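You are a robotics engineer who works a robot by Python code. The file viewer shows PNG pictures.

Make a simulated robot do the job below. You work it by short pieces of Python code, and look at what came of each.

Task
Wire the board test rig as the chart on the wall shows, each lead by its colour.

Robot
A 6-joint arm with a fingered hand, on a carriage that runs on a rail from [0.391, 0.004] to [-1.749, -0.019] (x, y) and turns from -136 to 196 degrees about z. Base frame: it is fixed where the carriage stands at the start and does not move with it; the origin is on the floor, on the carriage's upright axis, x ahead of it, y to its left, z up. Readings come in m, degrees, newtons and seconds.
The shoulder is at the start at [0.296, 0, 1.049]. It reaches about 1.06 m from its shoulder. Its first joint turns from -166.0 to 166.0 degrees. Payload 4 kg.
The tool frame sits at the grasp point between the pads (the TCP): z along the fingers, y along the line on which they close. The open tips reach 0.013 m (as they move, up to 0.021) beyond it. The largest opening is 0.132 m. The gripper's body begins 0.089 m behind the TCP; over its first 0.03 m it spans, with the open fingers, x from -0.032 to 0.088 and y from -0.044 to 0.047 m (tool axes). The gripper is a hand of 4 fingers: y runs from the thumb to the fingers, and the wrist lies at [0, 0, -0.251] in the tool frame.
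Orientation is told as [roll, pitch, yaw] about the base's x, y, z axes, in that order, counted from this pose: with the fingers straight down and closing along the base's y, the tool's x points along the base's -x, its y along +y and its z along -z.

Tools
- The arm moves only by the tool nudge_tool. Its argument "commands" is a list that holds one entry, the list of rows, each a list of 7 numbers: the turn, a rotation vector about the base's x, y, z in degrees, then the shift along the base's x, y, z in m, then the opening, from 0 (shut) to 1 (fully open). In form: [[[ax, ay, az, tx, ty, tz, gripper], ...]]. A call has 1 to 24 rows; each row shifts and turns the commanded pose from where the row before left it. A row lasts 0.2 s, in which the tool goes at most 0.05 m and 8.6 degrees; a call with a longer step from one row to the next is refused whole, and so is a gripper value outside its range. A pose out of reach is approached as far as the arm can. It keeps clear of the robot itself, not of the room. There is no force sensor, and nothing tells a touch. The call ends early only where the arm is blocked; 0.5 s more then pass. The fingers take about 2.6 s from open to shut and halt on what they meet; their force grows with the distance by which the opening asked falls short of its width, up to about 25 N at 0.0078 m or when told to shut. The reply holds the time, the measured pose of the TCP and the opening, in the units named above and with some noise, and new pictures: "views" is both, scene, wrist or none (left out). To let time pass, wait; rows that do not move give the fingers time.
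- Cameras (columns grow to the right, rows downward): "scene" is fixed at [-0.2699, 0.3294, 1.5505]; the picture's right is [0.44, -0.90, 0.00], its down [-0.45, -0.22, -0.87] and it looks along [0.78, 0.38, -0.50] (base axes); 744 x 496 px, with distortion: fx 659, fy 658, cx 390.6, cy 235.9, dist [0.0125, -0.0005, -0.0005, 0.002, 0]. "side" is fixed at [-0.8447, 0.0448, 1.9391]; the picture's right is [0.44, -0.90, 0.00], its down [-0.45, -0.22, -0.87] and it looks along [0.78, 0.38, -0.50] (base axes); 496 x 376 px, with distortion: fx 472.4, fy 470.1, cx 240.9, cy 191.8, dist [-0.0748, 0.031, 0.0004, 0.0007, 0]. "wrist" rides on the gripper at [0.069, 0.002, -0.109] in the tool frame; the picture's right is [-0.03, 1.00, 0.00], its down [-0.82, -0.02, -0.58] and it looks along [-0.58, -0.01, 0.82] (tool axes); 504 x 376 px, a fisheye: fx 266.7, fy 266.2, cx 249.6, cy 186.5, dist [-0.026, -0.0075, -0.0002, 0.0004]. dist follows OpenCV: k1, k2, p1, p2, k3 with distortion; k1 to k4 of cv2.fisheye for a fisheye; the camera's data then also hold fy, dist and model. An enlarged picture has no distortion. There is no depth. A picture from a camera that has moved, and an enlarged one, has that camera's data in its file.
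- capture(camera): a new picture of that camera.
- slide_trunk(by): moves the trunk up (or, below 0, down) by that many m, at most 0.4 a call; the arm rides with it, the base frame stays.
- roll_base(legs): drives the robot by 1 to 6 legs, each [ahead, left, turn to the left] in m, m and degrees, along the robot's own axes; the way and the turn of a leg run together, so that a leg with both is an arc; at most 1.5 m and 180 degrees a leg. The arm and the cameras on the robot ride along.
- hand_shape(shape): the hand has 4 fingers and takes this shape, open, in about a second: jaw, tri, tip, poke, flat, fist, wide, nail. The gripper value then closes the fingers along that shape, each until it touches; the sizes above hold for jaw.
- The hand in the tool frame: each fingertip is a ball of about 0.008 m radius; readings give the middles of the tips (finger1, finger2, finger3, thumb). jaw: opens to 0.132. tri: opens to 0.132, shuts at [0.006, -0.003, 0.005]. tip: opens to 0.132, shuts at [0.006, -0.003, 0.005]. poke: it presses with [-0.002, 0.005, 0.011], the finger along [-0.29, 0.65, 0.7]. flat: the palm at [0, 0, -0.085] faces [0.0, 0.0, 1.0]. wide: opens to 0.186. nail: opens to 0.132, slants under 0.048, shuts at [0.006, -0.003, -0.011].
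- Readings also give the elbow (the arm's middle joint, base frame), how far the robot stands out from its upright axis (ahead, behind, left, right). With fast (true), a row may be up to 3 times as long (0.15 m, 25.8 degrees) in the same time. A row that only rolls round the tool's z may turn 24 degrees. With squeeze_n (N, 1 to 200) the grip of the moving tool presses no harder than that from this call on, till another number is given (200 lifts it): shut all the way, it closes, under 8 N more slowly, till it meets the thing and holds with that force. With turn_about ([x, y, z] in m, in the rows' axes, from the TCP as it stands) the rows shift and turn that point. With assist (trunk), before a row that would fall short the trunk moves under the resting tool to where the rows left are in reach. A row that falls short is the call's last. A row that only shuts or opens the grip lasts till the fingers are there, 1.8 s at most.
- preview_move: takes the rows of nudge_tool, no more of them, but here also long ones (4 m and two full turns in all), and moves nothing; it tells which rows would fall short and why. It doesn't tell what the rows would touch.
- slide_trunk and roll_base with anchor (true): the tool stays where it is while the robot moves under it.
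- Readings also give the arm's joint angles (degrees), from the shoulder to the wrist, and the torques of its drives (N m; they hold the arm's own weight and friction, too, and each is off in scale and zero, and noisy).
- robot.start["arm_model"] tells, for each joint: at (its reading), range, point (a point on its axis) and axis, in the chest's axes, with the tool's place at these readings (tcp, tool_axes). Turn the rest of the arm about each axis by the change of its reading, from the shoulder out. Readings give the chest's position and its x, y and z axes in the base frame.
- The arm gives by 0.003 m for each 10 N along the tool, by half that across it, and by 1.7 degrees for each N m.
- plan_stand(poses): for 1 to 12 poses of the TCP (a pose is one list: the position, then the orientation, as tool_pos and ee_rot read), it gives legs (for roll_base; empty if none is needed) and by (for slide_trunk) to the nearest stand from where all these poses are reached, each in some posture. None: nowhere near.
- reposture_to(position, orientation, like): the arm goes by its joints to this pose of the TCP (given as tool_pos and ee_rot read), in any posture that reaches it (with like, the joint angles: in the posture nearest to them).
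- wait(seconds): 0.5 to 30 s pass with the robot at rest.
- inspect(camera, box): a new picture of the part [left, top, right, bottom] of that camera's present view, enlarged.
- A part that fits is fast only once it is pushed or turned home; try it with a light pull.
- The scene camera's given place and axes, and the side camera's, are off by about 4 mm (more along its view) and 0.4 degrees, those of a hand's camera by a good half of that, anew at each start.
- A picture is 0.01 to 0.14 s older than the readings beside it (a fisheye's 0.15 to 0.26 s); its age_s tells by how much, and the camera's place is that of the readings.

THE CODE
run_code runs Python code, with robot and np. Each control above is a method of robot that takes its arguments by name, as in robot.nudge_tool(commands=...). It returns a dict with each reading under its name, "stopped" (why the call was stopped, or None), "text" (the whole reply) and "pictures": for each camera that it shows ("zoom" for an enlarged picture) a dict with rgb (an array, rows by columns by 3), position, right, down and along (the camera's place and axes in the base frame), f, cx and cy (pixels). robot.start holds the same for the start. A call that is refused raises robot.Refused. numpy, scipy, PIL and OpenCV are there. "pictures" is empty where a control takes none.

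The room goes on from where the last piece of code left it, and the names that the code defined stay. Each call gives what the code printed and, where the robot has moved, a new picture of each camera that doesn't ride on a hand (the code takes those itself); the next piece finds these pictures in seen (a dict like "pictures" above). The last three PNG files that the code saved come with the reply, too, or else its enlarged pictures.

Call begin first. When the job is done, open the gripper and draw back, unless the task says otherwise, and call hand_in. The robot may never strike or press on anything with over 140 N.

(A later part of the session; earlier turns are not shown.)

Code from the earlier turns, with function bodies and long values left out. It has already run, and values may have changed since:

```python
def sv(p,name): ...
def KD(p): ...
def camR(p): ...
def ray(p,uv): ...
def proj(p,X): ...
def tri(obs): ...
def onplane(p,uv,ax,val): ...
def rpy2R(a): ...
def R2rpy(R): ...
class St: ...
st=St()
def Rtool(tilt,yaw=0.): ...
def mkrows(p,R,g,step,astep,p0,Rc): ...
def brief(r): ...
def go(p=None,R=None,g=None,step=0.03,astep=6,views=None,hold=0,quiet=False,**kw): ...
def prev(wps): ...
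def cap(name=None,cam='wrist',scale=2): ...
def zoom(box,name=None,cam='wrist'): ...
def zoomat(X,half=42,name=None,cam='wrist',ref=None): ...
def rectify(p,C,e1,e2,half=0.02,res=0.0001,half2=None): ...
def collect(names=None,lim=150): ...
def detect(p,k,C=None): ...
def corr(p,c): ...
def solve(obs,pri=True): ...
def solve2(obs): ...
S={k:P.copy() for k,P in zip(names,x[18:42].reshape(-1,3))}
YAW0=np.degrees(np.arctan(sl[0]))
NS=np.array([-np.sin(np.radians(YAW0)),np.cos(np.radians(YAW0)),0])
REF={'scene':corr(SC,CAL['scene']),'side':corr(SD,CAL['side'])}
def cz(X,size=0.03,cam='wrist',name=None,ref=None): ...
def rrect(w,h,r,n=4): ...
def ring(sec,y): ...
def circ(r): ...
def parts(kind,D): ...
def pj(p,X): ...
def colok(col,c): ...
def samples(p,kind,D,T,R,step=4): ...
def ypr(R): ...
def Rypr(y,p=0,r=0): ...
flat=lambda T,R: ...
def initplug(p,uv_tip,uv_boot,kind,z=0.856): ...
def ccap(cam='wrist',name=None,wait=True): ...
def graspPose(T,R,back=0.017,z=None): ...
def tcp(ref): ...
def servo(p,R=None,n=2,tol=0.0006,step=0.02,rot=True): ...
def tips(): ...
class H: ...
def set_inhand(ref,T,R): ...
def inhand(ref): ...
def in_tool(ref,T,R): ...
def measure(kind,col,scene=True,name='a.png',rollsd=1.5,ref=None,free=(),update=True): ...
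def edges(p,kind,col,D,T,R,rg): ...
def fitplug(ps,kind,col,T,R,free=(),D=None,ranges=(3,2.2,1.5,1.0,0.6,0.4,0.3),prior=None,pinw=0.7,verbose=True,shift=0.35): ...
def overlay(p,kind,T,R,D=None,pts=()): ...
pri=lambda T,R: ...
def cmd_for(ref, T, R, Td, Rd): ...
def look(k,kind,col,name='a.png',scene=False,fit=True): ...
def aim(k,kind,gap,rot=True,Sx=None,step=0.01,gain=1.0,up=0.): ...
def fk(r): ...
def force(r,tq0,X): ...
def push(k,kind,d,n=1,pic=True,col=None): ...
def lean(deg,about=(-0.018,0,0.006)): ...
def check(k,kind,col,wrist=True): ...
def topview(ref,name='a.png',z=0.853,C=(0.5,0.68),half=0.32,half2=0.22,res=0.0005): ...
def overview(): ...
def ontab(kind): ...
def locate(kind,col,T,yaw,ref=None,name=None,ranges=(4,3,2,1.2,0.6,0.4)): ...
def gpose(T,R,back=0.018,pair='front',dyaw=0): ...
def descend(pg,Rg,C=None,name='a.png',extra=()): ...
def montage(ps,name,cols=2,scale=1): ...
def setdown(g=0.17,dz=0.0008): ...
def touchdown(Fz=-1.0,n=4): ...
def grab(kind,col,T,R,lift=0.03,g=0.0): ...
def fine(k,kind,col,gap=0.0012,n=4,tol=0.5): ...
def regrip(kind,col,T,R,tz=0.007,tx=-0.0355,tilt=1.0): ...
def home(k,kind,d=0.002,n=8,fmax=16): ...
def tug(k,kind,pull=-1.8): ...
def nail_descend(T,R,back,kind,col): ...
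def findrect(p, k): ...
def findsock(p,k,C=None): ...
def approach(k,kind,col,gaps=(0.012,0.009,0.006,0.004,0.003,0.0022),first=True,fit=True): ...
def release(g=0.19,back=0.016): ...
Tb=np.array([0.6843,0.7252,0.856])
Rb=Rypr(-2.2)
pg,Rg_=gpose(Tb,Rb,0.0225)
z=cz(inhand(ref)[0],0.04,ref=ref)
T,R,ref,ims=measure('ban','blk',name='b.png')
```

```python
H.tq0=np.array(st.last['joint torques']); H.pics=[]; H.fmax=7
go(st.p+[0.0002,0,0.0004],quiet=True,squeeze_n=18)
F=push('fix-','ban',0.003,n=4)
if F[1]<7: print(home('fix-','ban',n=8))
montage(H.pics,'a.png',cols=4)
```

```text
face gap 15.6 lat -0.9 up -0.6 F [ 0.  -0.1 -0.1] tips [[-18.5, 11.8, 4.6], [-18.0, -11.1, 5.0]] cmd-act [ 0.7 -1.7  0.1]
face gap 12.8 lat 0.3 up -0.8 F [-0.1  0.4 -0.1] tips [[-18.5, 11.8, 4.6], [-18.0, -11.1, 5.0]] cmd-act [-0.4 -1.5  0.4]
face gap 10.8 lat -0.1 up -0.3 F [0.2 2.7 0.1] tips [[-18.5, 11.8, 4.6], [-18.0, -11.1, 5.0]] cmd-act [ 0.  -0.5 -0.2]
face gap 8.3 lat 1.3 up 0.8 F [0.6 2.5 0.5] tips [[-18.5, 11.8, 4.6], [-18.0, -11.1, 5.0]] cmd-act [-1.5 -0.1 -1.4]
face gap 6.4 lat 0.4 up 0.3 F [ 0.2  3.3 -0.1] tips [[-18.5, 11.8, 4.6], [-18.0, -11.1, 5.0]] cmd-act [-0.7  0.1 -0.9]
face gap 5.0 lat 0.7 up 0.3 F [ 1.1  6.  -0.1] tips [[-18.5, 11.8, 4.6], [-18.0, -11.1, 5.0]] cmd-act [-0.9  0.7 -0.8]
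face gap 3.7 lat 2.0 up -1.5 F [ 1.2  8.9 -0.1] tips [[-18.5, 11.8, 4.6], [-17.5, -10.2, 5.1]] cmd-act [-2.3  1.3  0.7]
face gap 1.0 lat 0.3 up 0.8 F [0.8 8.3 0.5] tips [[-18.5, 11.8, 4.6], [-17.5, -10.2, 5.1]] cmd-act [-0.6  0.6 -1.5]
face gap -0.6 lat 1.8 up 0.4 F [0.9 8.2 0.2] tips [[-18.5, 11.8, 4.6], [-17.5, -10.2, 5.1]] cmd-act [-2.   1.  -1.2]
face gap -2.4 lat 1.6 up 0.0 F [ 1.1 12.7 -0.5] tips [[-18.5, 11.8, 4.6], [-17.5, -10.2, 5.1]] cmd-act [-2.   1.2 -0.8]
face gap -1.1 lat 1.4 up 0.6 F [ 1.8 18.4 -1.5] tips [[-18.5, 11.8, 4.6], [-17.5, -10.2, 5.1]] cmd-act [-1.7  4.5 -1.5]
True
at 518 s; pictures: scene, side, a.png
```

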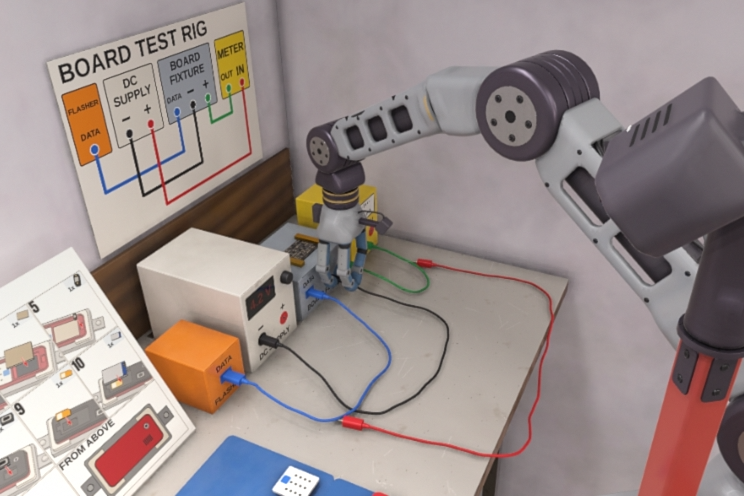

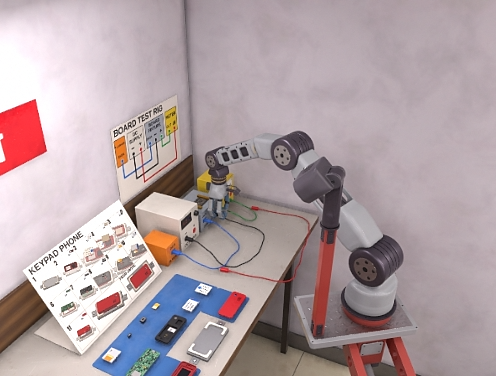

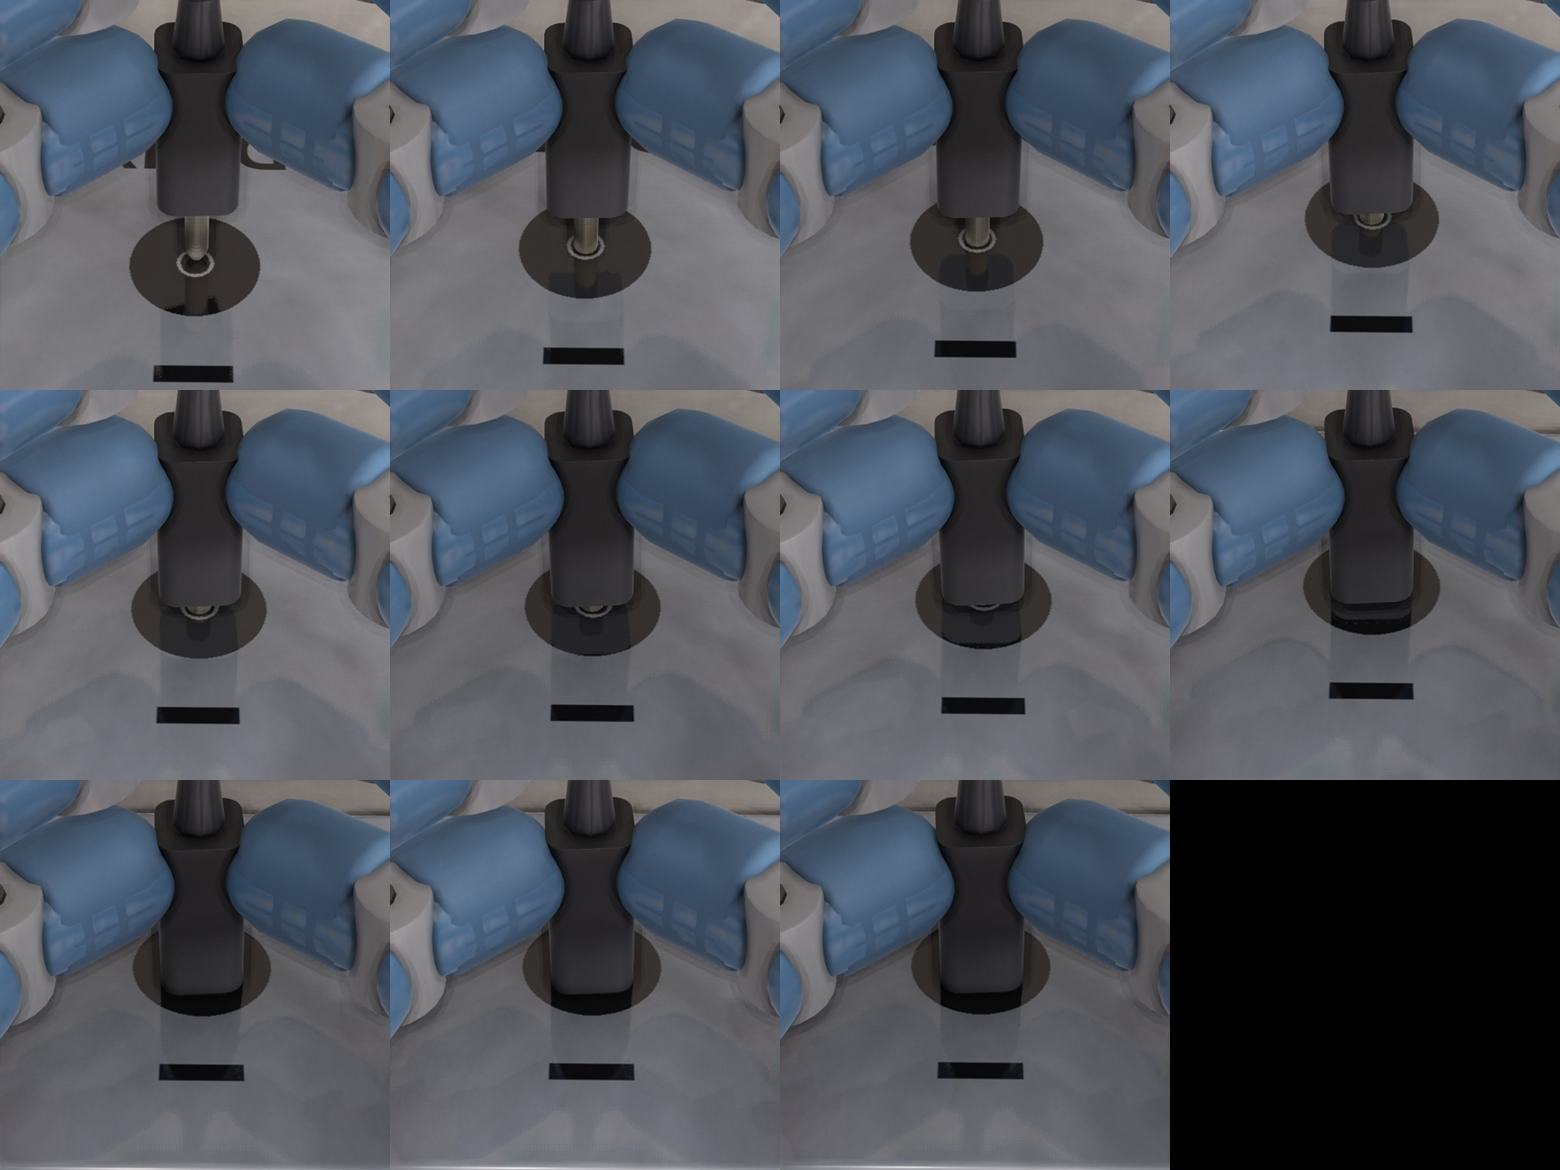

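```python
H.pics=[]
tug('fix-','ban')
H.pics.append(release(g=0.16,back=0.002))
go([0.66,0.74,0.98],Rtool(0,5),quiet=True)
go([0.715,0.725,0.93],Rtool(0,9),hold=1)
ref=ccap(); Tr,Rr=locate('ban','red',(0.7225,0.766),9,ref=ref)
im=topview(ref,None,z=0.856,C=(0.72,0.75),half=0.07,half2=0.07,res=0.0002)
montage(H.pics+[cz(S['fix-']-0.015*NS,0.03,'scene'),cz(Tr,0.03,'scene')],'b.png'); montage([H.loc,im],'a.png')
print(tri([(REF['scene'],(426,267)),(ref,proj(ref,[0.695,0.755,0.86]))]))
```

```text
face gap -2.3 lat 1.3 up 0.2 F [ 0.3 11.  -0.8] tips [[-18.5, 11.8, 4.6], [-17.5, -10.2, 5.1]] cmd-act [-1.5  0.3 -1. ]
face gap -1.2 lat 0.4 up 0.1 F [ 0.3  8.  -1.7] tips [[-18.5, 11.8, 4.6], [-17.5, -10.2, 5.1]] cmd-act [-0.5 -0.1 -0.6]
face gap -0.1 lat -0.3 up 0.2 F [-0.5  4.3 -1.4] tips [[-18.5, 11.8, 4.6], [-17.9, -11.1, 5.3]] cmd-act [ 0.1 -0.4 -0.7]
face gap 0.1 lat -0.3 up 0.3 F [-0.3  1.6 -1.6] tips [[-18.5, 11.8, 4.6], [-17.9, -11.1, 5.3]] cmd-act [ 0.1 -1.7 -0.8]
face gap 0.7 lat 0.7 up 1.3 F [-1.  -2.7 -0.1] tips [[-18.5, 11.8, 4.6], [-17.9, -11.1, 5.3]] cmd-act [-0.8 -1.8 -1.7]
face gap -0.2 lat 0.2 up 0.8 F [-0.5  2.2 -0. ] tips [[-18.5, 11.8, 4.6], [-18.4, -11.3, 5.1]] cmd-act [-0.3 -0.7 -1.4]
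open [[17.5, 18.8, 4.0], [-18.0, 19.3, 4.7], [-17.5, -19.0, 4.9], [18.0, -18.2, 5.3]] 0.0217
t 531.7 pos [0.7168, 0.726, 0.9294] err [ 1.8  1.  -0.6] rot [0.1, -0.1, 98.6] w 0.0217 tq [0.5, -26.64, -0.66, -9.25, -0.07, -0.17, -0.1] 
T [0.7228 0.7664 0.856 ] ypr [10.34 -0.   -0.  ] n [252] mad 0.047 shift [] {}
(array([0.6974, 0.7427, 0.8699]), array([0.006, 0.006]))
at 532 s; pictures: scene, side, b.png, a.png
```

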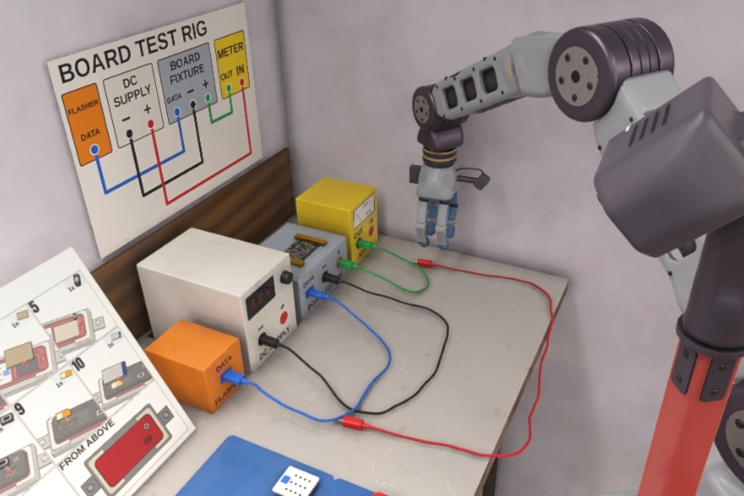

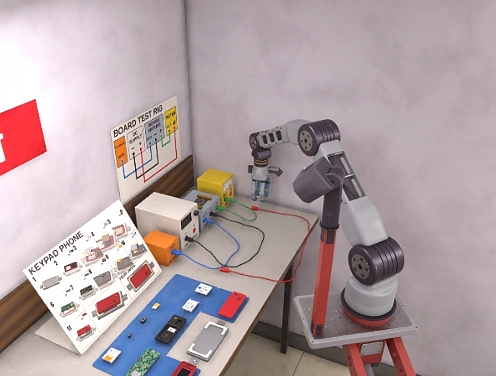

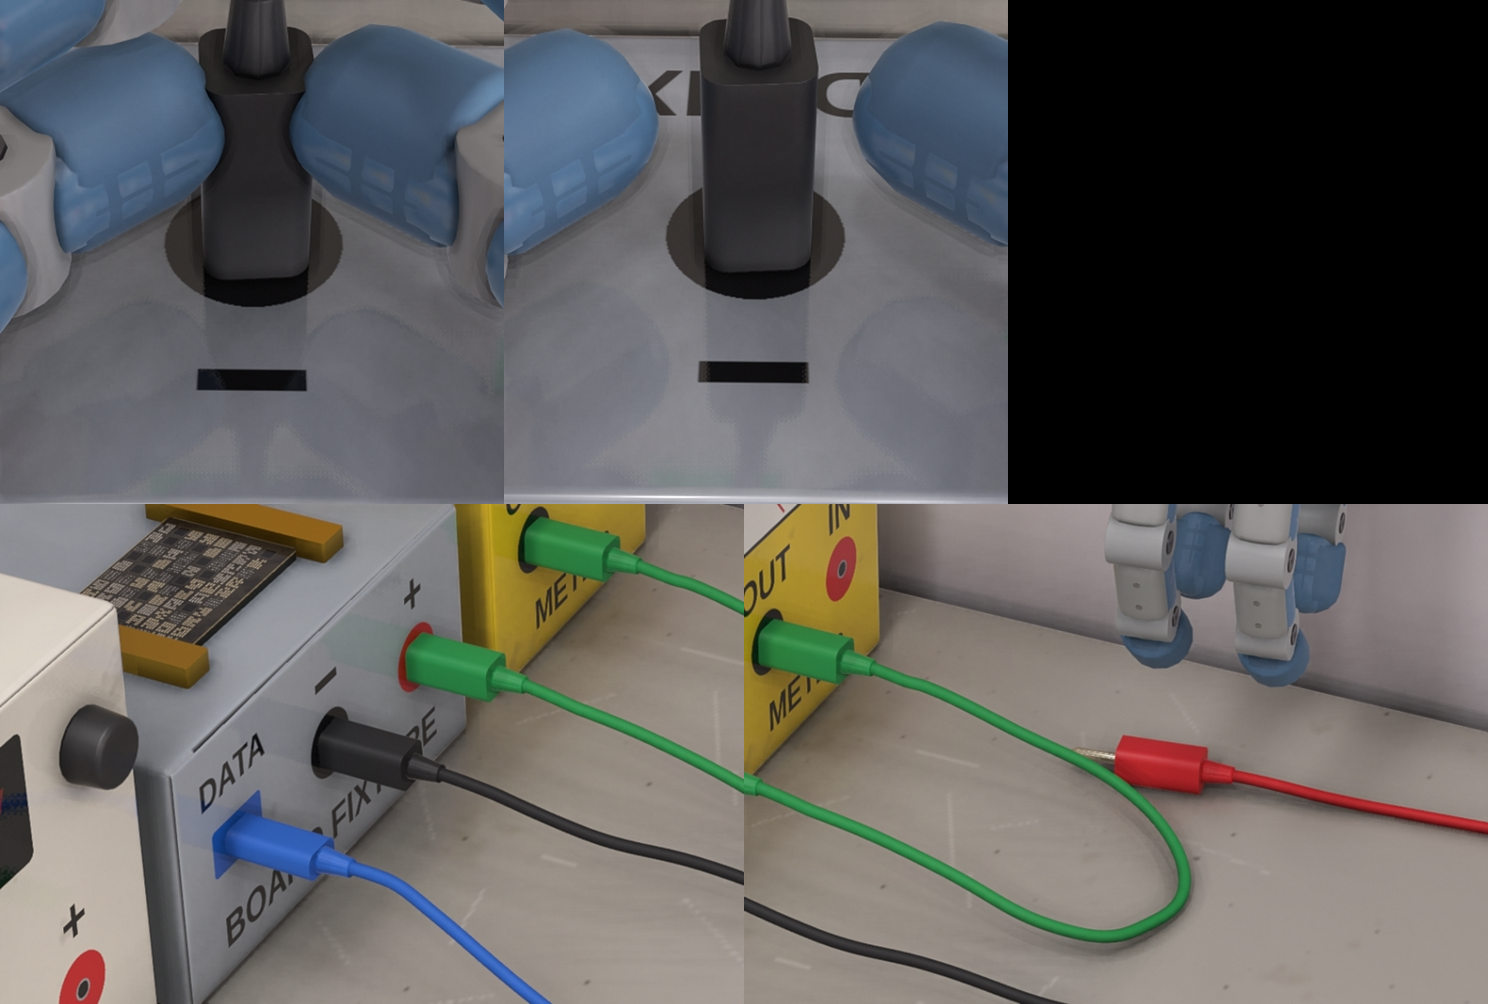

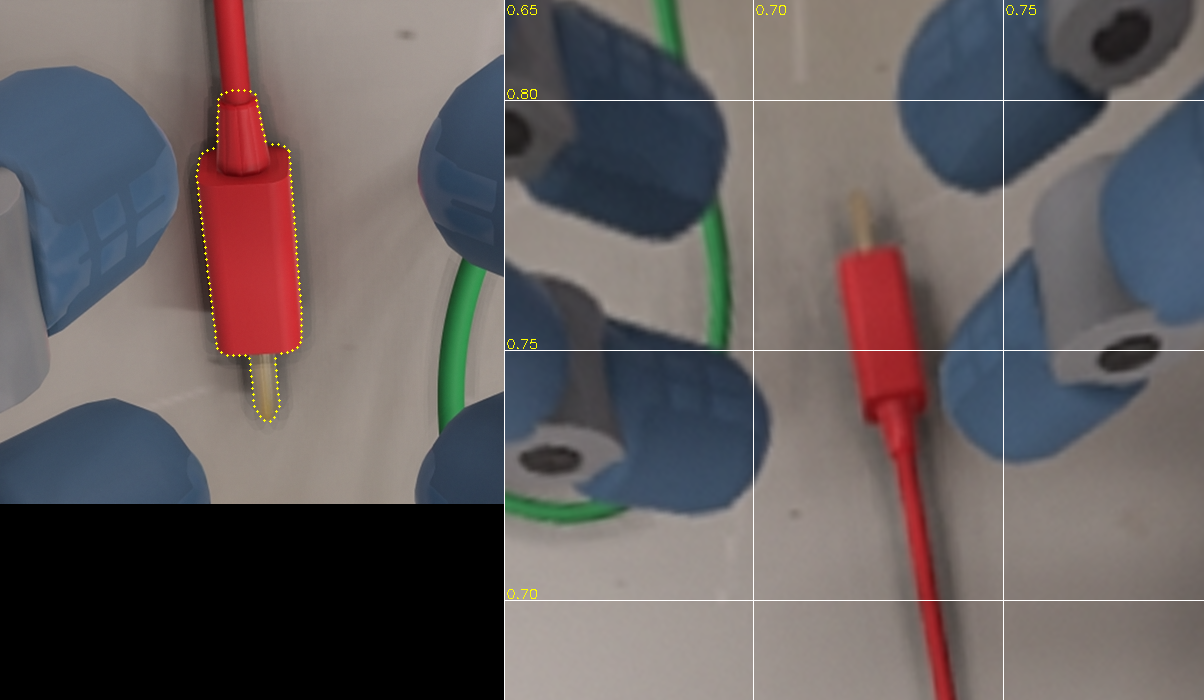

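```python
pg,Rg_=gpose(Tr,Rr,0.018); print(pg)
tq=np.array(st.last['joint torques'])
go(pg+[0.0005,0,0.05],Rg_,g=0.15,step=0.005,hold=2); ccap(); print(force(st.last,tq,pg))
descend(pg+[0.0008,0,0],Rg_,name='b.png')
ref=touchdown(Fz=-2.5,n=6)
Tr,Rr=locate('ban','red',Tr,ypr(Rr)[0],ref=ref,ranges=(2,1.2,0.6,0.4)); print(in_tool(ref,Tr,Rr))
z=cz(Tr-0.02*Rr[:,1],0.045,ref=ref,name='a.png')
```

```text
[0.7284 0.7309 0.8653]
t 533.6 pos [0.7271, 0.7333, 0.9158] err [-1.8  2.4  0.5] rot [0.0, 0.0, 100.1] w 0.0201 tq [0.74, -27.69, -0.82, -9.2, -0.02, -0.17, -0.09] 
[-0.   0.   0.6]
tcp [0.7316 0.7333 0.8831] err mm [ 2.3  2.4 -0.2] rpy [ -0.13  -0.08 100.14] tq [0.75, -28.07, -0.7, -9.1, 0.0, -0.1, -0.13]
tcp [0.7289 0.7321 0.8713] err mm [-0.3  1.2  1. ] rpy [ -0.05  -0.07 100.16] tq [0.69, -27.6, -0.64, -8.95, 0.02, -0.12, -0.13]
down [ 0.0009 -0.0006 -0.0009] F [ 0.2 -0.8 -1.6] [[18.7, 18.1, 4.9], [-18.1, 17.8, 4.4], [-18.2, -18.3, 5.4], [18.2, -17.7, 4.8]]
 z 0.8643 [ 0.1 -0.9 -1.5]
 z 0.8644 [ 0.  -0.2 -4.2]
T [0.722  0.7654 0.856 ] ypr [10.42 -0.01  0.  ] n [208] mad 0.044 shift [] {}
(array([-36.01,   1.83,   8.34]), array([0.19, 0.01, 0.05]))
at 541 s; pictures: scene, side, b.png, a.png
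```

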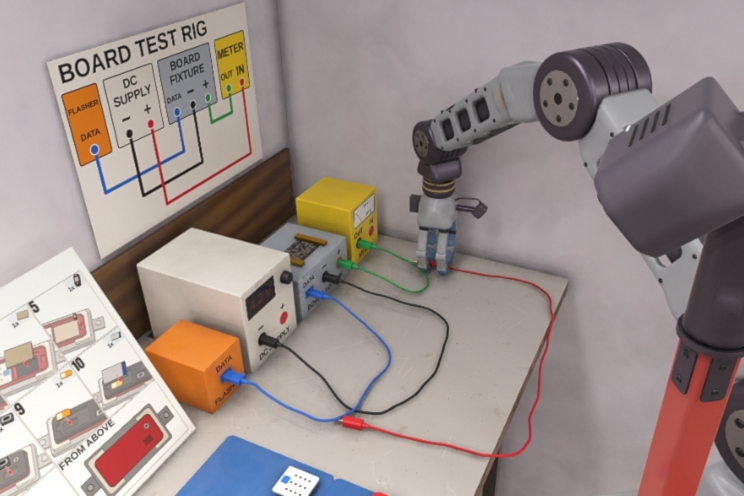

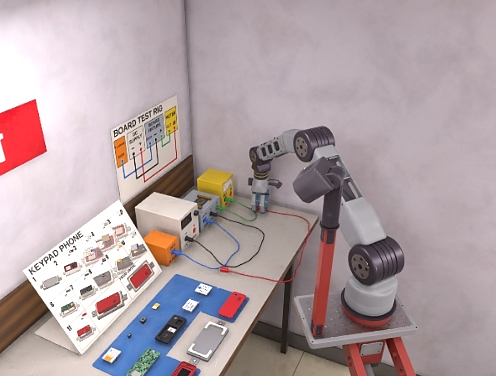

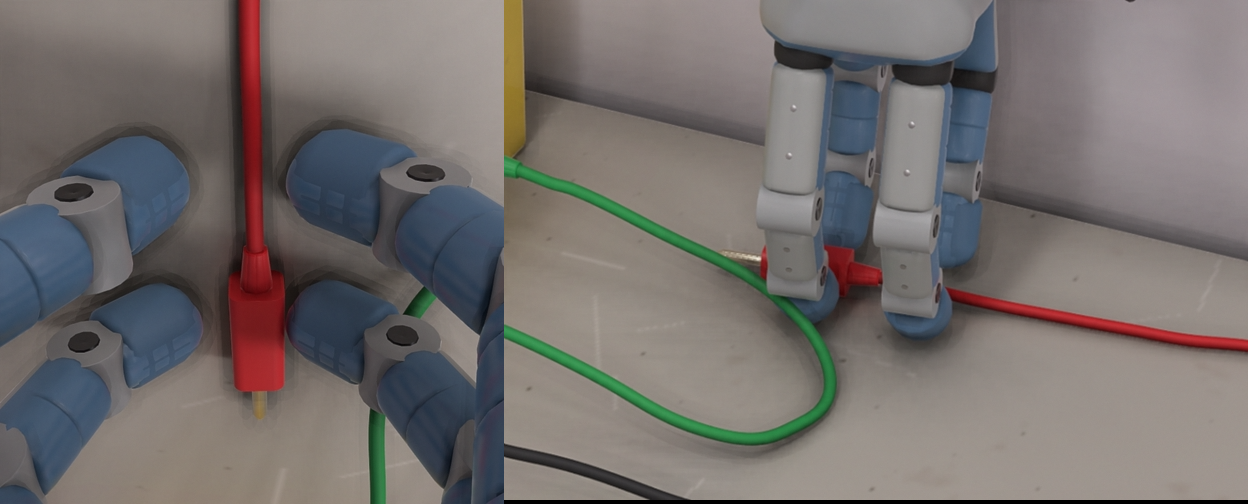

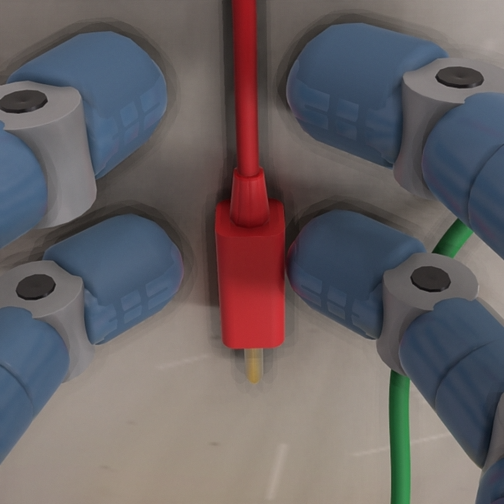

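```python
go(st.p+[0,0,0.0012],quiet=True,squeeze_n=16); go(st.p+st.R@np.array([0,0.0018,0]),quiet=True); go(st.p+[0,0,-0.0008],quiet=True)
T,R=grab('ban','red',Tr,Rr,lift=0.042)
go([0.722,0.765,0.908],Rtool(0,20),step=0.01,astep=4)
T,R,ref,ims=measure('ban','red',name='b.png')
```

```text
closed [[17.5, 6.7, 6.1], [-18.1, 13.0, 5.3], [-18.3, -11.5, 5.2], [17.6, -2.3, 6.2]]
T [0.7237 0.7665 0.8953] ypr [ 7.35 -1.05  3.2 ] n [174] mad 0.051 shift [] {}
in tool [-36.63  -1.21  10.41] [-2.88 -0.97  3.17] tips [[17.5, 6.7, 6.1], [-18.1, 13.0, 5.3], [-18.2, -10.0, 5.0], [17.6, -2.3, 6.2]]
t 549.8 pos [0.7221, 0.7652, 0.9098] err [0.1 0.2 1.8] rot [0.2, 0.1, 109.6] w 0.0 tq [0.06, -27.97, -0.63, -9.93, 0.13, -0.16, -0.09] 
T [0.7103 0.8012 0.8995] ypr [16.79 -0.96  3.43] n [169, 105] mad 0.06 shift [[0.06, -0.76, -0.55]] {}
in tool [-36.56  -1.17  10.38] [-2.85 -0.91  3.44] tips [[17.5, 6.7, 6.1], [-18.1, 13.0, 5.3], [-18.2, -10.0, 5.0], [17.6, -2.3, 6.2]]
at 550 s; pictures: scene, side, a.png, b.png
```

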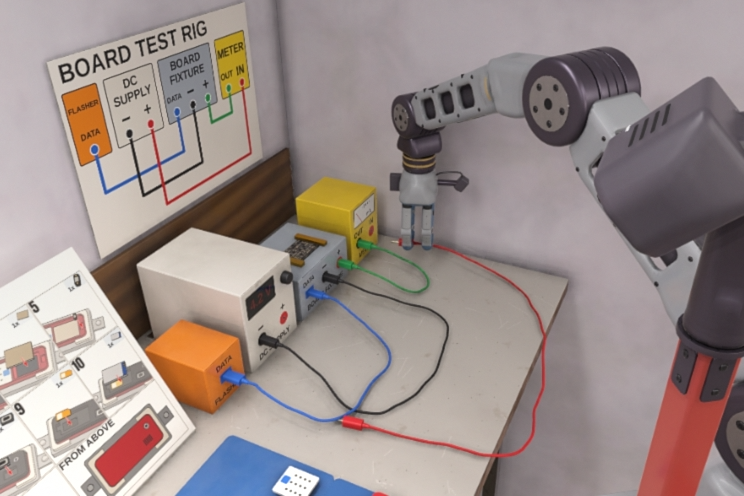

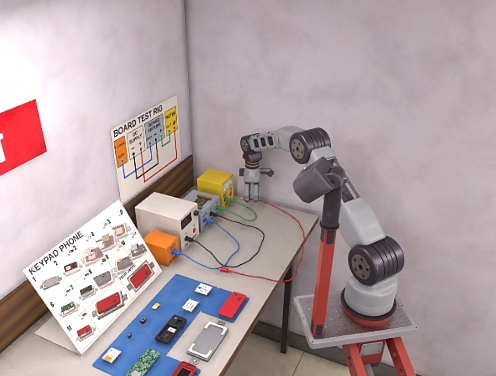

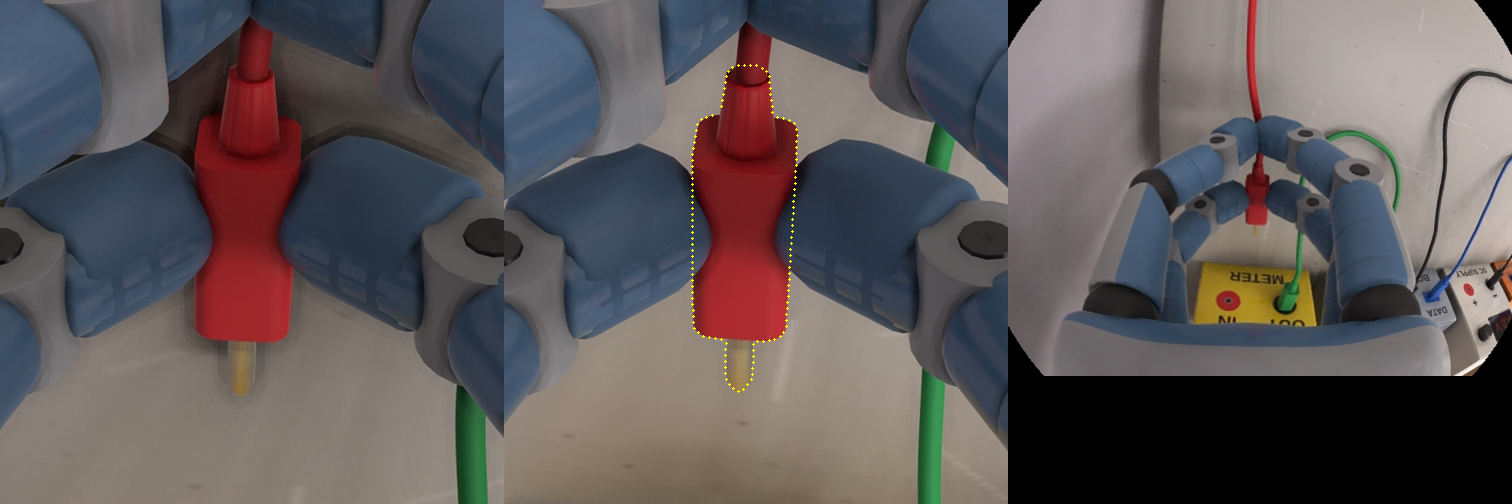

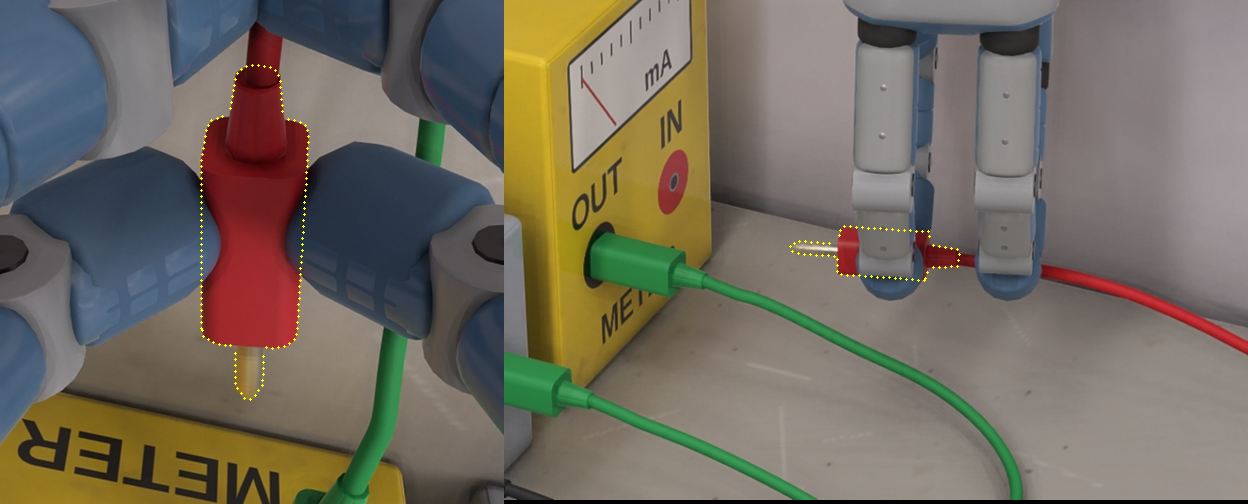

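```python
Rd=Rypr(YAW0,0,-0.2); Td=S['mIN']-NS*(0.04+0.0162)+[0,0,0.003]
p_,R_=cmd_for(ref,T,R,Td,Rd); print(prev([(p_,R_),(p_+0.06*NS,R_)])[:30]); go(p_,R_,step=0.008,astep=3)
ref=ccap(); H.ref=ref; H.T,H.Rw=inhand(ref)
approach('mIN','ban','red',gaps=(0.01,0.006,0.004,0.0022),fit=False)
```

```text
every row is in reach
fingertips at the last pose, as now bent (base frame): [[0.729, 0.822, 0.898], [0.722, 0.857, 0.9], [0.744, 0.859, 0.901], [0.739, 0.823, 0.899]]
every row is in reach
fingerti
t 551.9 pos [0.7356, 0.7804, 0.9051] err [0.6 1.6 0.3] rot [-3.8, -1.0, 93.9] w 0.0 tq [0.42, -29.08, -0.85, -9.82, -0.05, -0.14, -0.11] 
tip-socket lat -0.50 ax -22.36 up -1.89 | ypr [-0.0708 -0.32    0.27  ] | sock [1.5  0.02 1.1 ] 90 -0.04 | tool [-36.54  -1.12  10.45] [-2.7  -1.57  4.12] | tq [0.75, -29.66, -0.63, -9.63, -0.01, -0.16, -0.13]
tip-socket lat -1.78 ax -16.72 up 0.82 | ypr [-0.0608 -0.46    0.21  ] | sock [0.04 0.   0.19] 90 0.04 | tool [-36.54  -1.12  10.45] [-2.7  -1.57  4.12] | tq [0.7, -29.96, -0.62, -9.79, -0.01, -0.14, -0.13]
tip-socket lat -0.96 ax -10.62 up 1.63 | ypr [-0.0508 -0.35    0.23  ] | sock [ 0.73  0.01 -0.9 ] 84 0.07 | tool [-36.54  -1.12  10.45] [-2.7  -1.57  4.12] | tq [0.74, -30.31, -0.78, -9.76, -0.02, -0.17, -0.14]
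tip-socket lat 0.01 ax -6.66 up -0.56 | ypr [-0.0908 -0.42    0.19  ] | sock [ 0.89  0.01 -1.14] 84 0.11 | tool [-36.54  -1.12  10.45] [-2.7  -1.57  4.12] | tq [0.73, -30.47, -0.71, -9.8, 0.0, -0.14, -0.13]
tip-socket lat -0.41 ax -3.73 up -0.59 | ypr [-0.0808 -0.36    0.19  ] | sock [0.02 0.   1.32] 84 0.07 | tool [-36.54  -1.12  10.45] [-2.7  -1.57  4.12] | tq [0.66, -30.43, -0.63, -9.93, 0.0, -0.16, -0.13]
tip-socket lat 0.41 ax -1.93 up 0.10 | ypr [-0.0508 -0.35    0.25  ] | sock [-0.26 -0.    0.83] 83 0.08 | tool [-36.54  -1.12  10.45] [-2.7  -1.57  4.12] | tq [0.75, -30.7, -0.63, -9.85, 0.0, -0.18, -0.12]
filtered lat,ax,up 0.12 -2.12 0.03
at 560 s; pictures: scene, side, a.png
```

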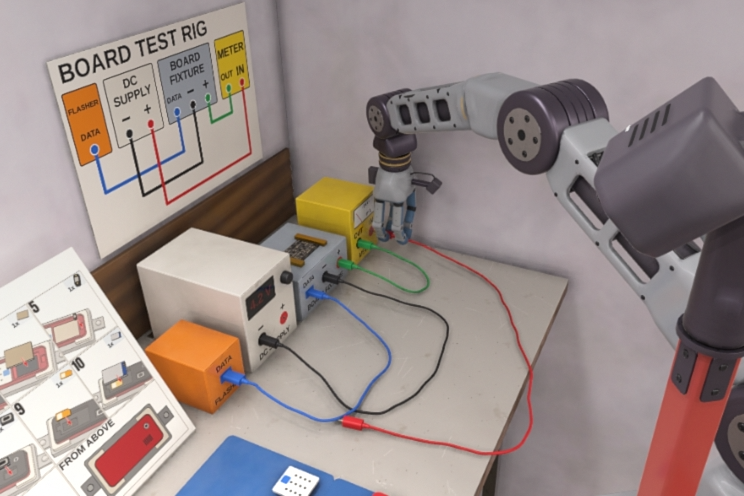

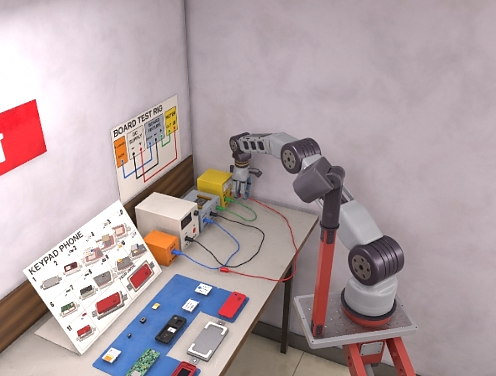

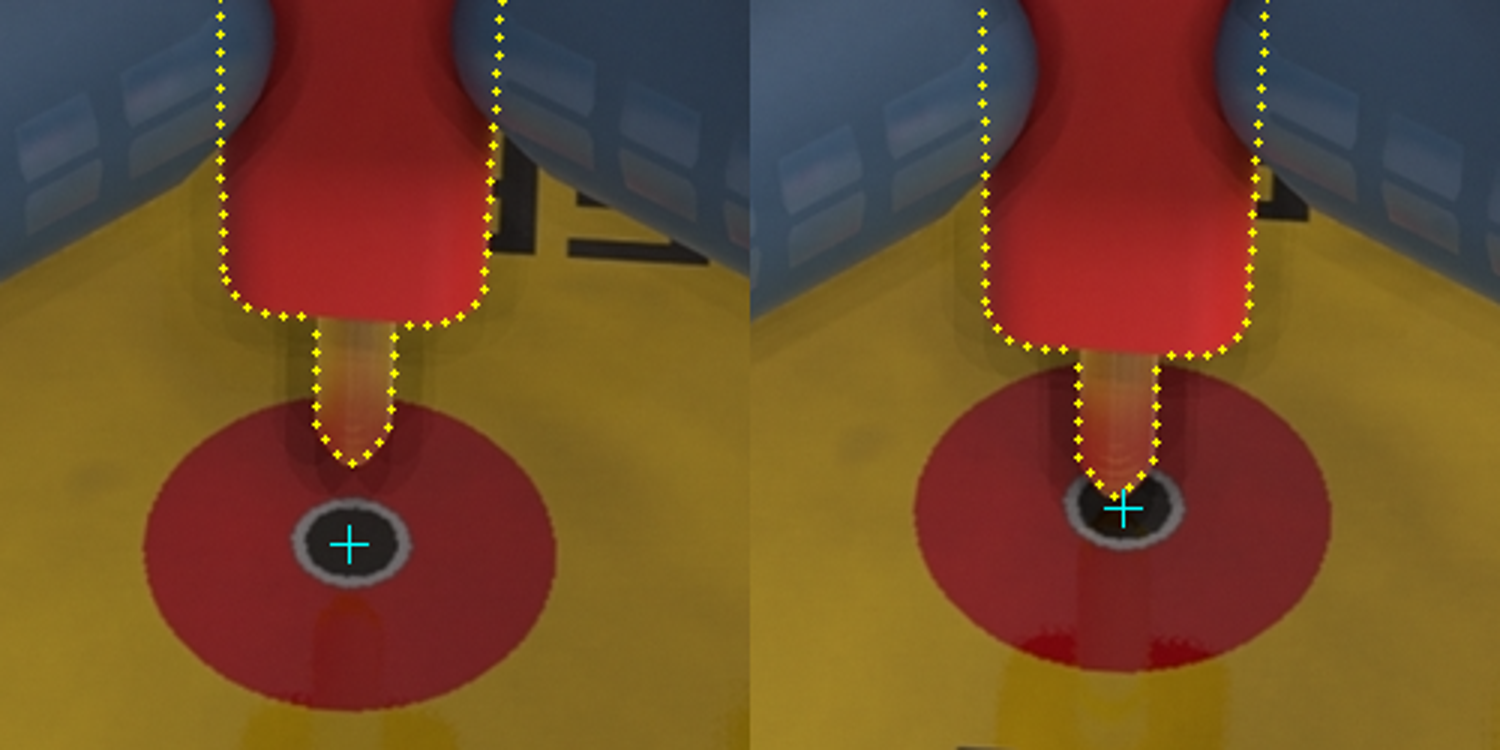

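```python
H.tq0=np.array(st.last['joint torques']); H.pics=[]; H.fmax=7
go(st.p+[-0.0004,0,0],quiet=True,squeeze_n=18)
F=push('mIN','ban',0.003,n=4)
if F[1]<7: print(home('mIN','ban',n=8))
montage(H.pics,'a.png',cols=4)
```

```text
face gap 13.8 lat -0.8 up 1.2 F [-0.2  0.2  0.3] tips [[-18.1, 13.0, 5.3], [-18.2, -10.0, 5.0]] cmd-act [ 1.6 -1.9 -1.5]
face gap 11.8 lat 1.5 up 0.2 F [-0.5  1.2  0.5] tips [[-18.1, 13.0, 5.3], [-18.2, -10.0, 5.0]] cmd-act [-0.8 -1.  -0.5]
face gap 8.2 lat 0.9 up -0.8 F [-0.7  2.6  0.3] tips [[-18.1, 13.0, 5.3], [-18.2, -10.0, 5.0]] cmd-act [-0.1 -1.6  0.5]
face gap 6.0 lat 1.0 up -0.6 F [-0.1  4.3  0.3] tips [[-18.1, 13.0, 5.3], [-18.2, -10.0, 5.0]] cmd-act [-0.2 -0.8  0.3]
face gap 4.1 lat -0.5 up 1.3 F [0.2 6.8 0.1] tips [[-18.1, 13.0, 5.3], [-18.2, -10.0, 5.0]] cmd-act [ 1.2 -0.7 -1.7]
face gap 3.8 lat -0.0 up 0.5 F [ 0.1  8.7 -0.1] tips [[-18.1, 13.0, 5.3], [-18.2, -10.0, 5.0]] cmd-act [ 0.7  1.  -0.9]
face gap 2.4 lat 0.8 up 0.4 F [ 0.5 11.5 -0.1] tips [[-18.1, 13.0, 5.3], [-18.2, -10.0, 5.0]] cmd-act [-0.   1.6 -0.9]
face gap 0.3 lat 0.5 up 0.4 F [0.3 8.1 0. ] tips [[-18.1, 13.0, 5.3], [-18.2, -10.0, 5.0]] cmd-act [ 0.3  1.5 -0.9]
face gap -1.2 lat 0.9 up 0.1 F [ 2.4 12.5 -0.5] tips [[-18.1, 13.0, 5.3], [-18.2, -10.0, 5.0]] cmd-act [-0.4  1.9 -0.6]
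face gap -1.4 lat 1.0 up 0.0 F [ 2.2 14.1 -0.8] tips [[-18.1, 13.0, 5.3], [-18.2, -10.0, 5.0]] cmd-act [-0.4  3.7 -0.6]
face gap -3.1 lat 1.5 up 0.8 F [ 2.5 16.7 -0.9] tips [[-18.1, 13.0, 5.3], [-17.3, -9.8, 3.7]] cmd-act [-1.   4.  -1.4]
True
at 573 s; pictures: scene, side, a.png
```

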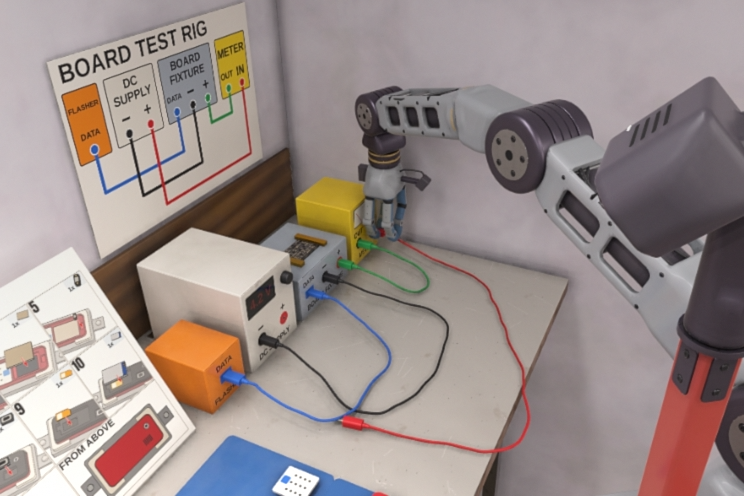

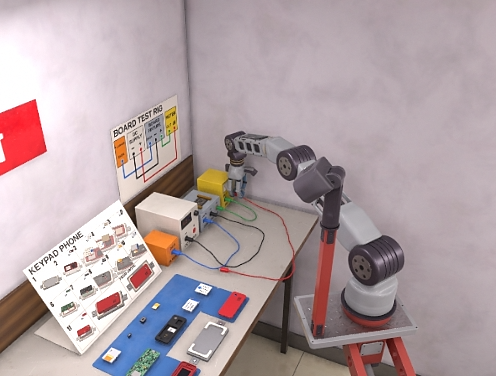

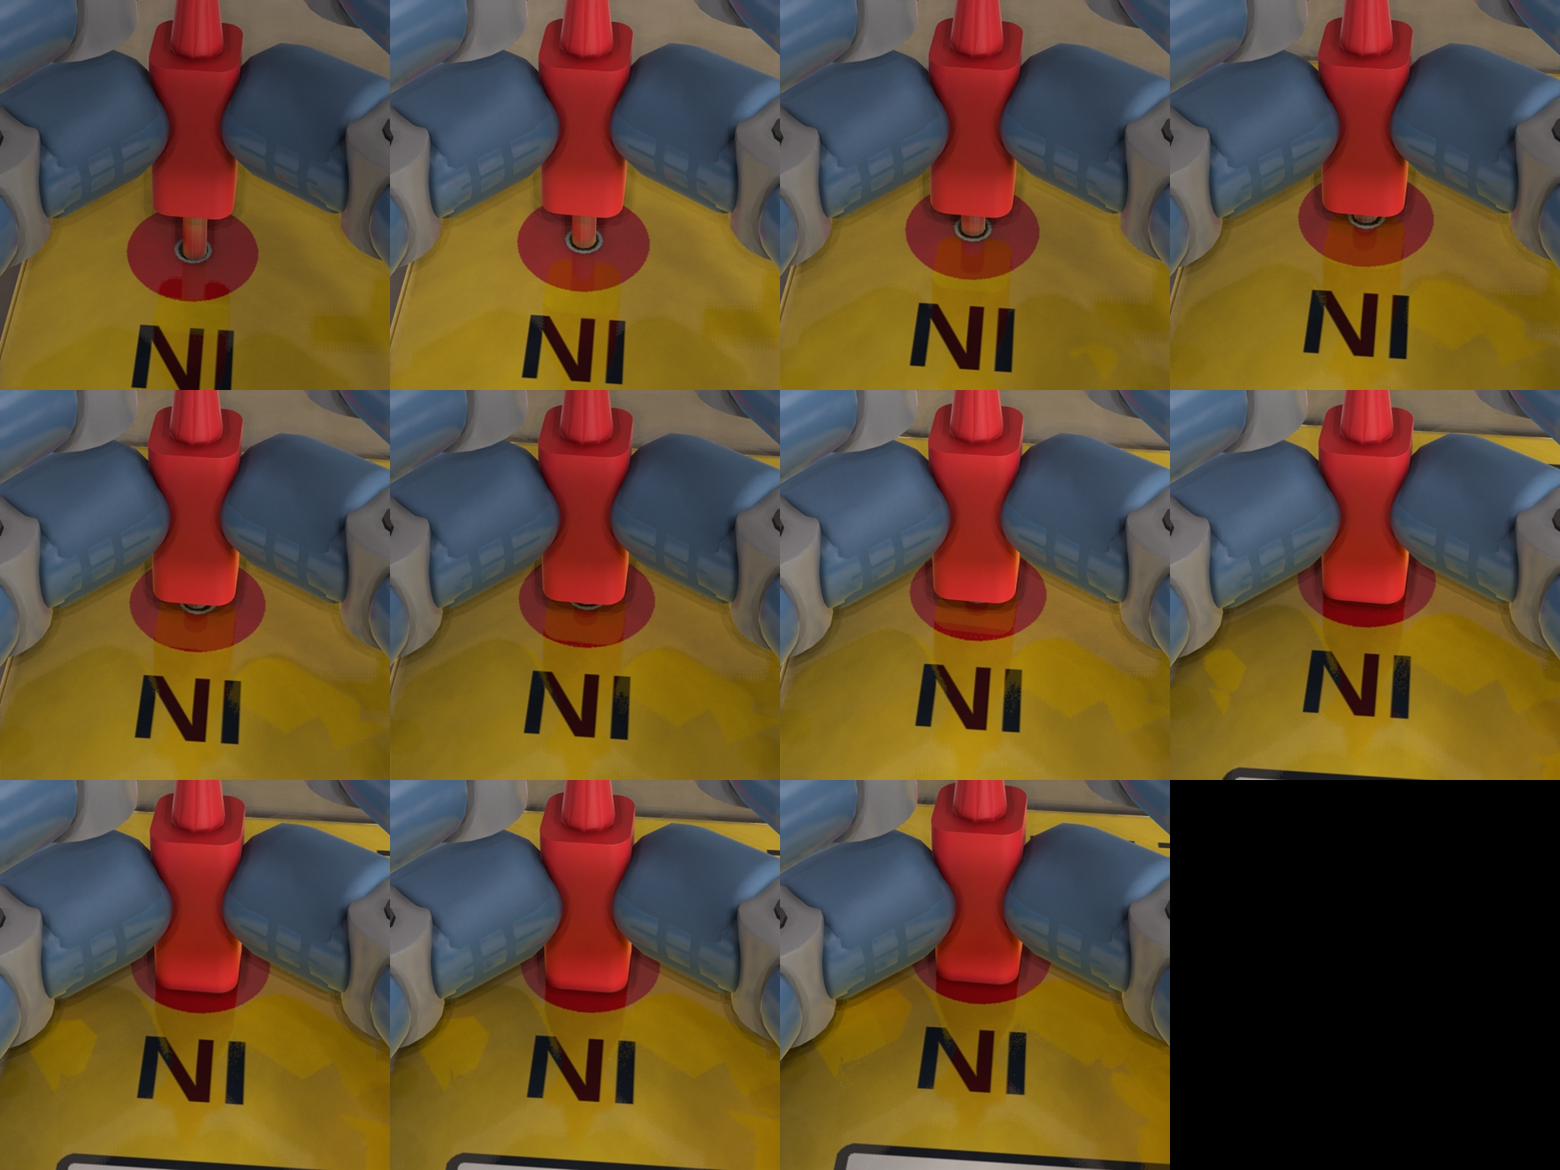

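```python
H.pics=[]
tug('mIN','ban')
H.pics.append(release(g=0.16,back=0.002))
go([0.62,0.74,1.0],Rtool(0,0),quiet=True)
ps=check('mIN','ban','red',wrist=False)
prev([([0.32,0.66,0.97],Rtool(0,5)),([0.31,0.645,0.866],Rtool(0,8))])
go([0.32,0.66,0.96],Rtool(0,5),g=0.5,hold=2)
ref=ccap(); Tr,Rr=locate('ban','red',(0.301,0.692),8,ref=ref)
im=topview(ref,None,z=0.856,C=(0.31,0.68),half=0.08,half2=0.08,res=0.0002)
montage(H.pics+ps+[cz(Tr,0.03,'scene')],'b.png'); montage([H.loc,im],'a.png')
```

```text
face gap -2.2 lat 0.7 up 0.6 F [ 1.3  9.  -1.6] tips [[-18.1, 13.0, 5.3], [-17.3, -9.8, 3.7]] cmd-act [-0.1  2.  -0.9]
face gap -2.0 lat 0.7 up 0.5 F [ 1.4  6.  -1.4] tips [[-18.1, 13.0, 5.3], [-17.3, -9.8, 3.7]] cmd-act [-0.   0.6 -0.8]
face gap -1.5 lat -0.1 up 1.8 F [ 0.8  2.1 -0.1] tips [[-18.1, 13.0, 5.3], [-17.3, -9.8, 3.7]] cmd-act [ 0.8 -0.3 -2.2]
face gap -1.5 lat -0.1 up 1.9 F [1.1 1.9 0. ] tips [[-18.1, 13.0, 5.3], [-17.3, -9.8, 3.7]] cmd-act [ 0.7 -1.  -2.2]
face gap -1.2 lat -0.1 up 2.0 F [ 1.1 -2.1  0.4] tips [[-18.1, 13.0, 5.3], [-17.3, -9.8, 3.7]] cmd-act [ 0.7 -1.4 -2.3]
face gap -1.4 lat 0.2 up 1.6 F [ 2.2  2.5 -1.2] tips [[-18.1, 13.0, 5.3], [-17.3, -9.8, 3.7]] cmd-act [ 0.4  0.3 -1.9]
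open [[17.5, 19.0, 5.7], [-18.4, 18.9, 6.0], [-17.7, -18.9, 4.8], [18.3, -19.4, 6.3]] 0.0206
T [0.7337 0.8737 0.8939] ypr [3.04 1.36 6.65] n [93] mad 0.032 shift [] {}
mIN face gap -0.53 lat 0.34 up 0.05
every row is in reach
fingertips at the last pose, as now bent (base frame): [[0.294, 0.626, 0.861], [0.289, 0.662, 0.86], [0.327, 0.667, 0.862], [0.332, 0.631, 0.86]]
t 587.8 pos [0.321, 0.662, 0.9627] err [1.  2.  2.7] rot [-0.3, 0.0, 94.7] w 0.0656 tq [0.34, -16.94, -0.69, -8.56, 0.1, -0.08, -0.09] 
T [0.2993 0.6892 0.856 ] ypr [10.43 -0.   -0.01] n [232] mad 0.037 shift [] {}
at 588 s; pictures: scene, side, b.png, a.png
```

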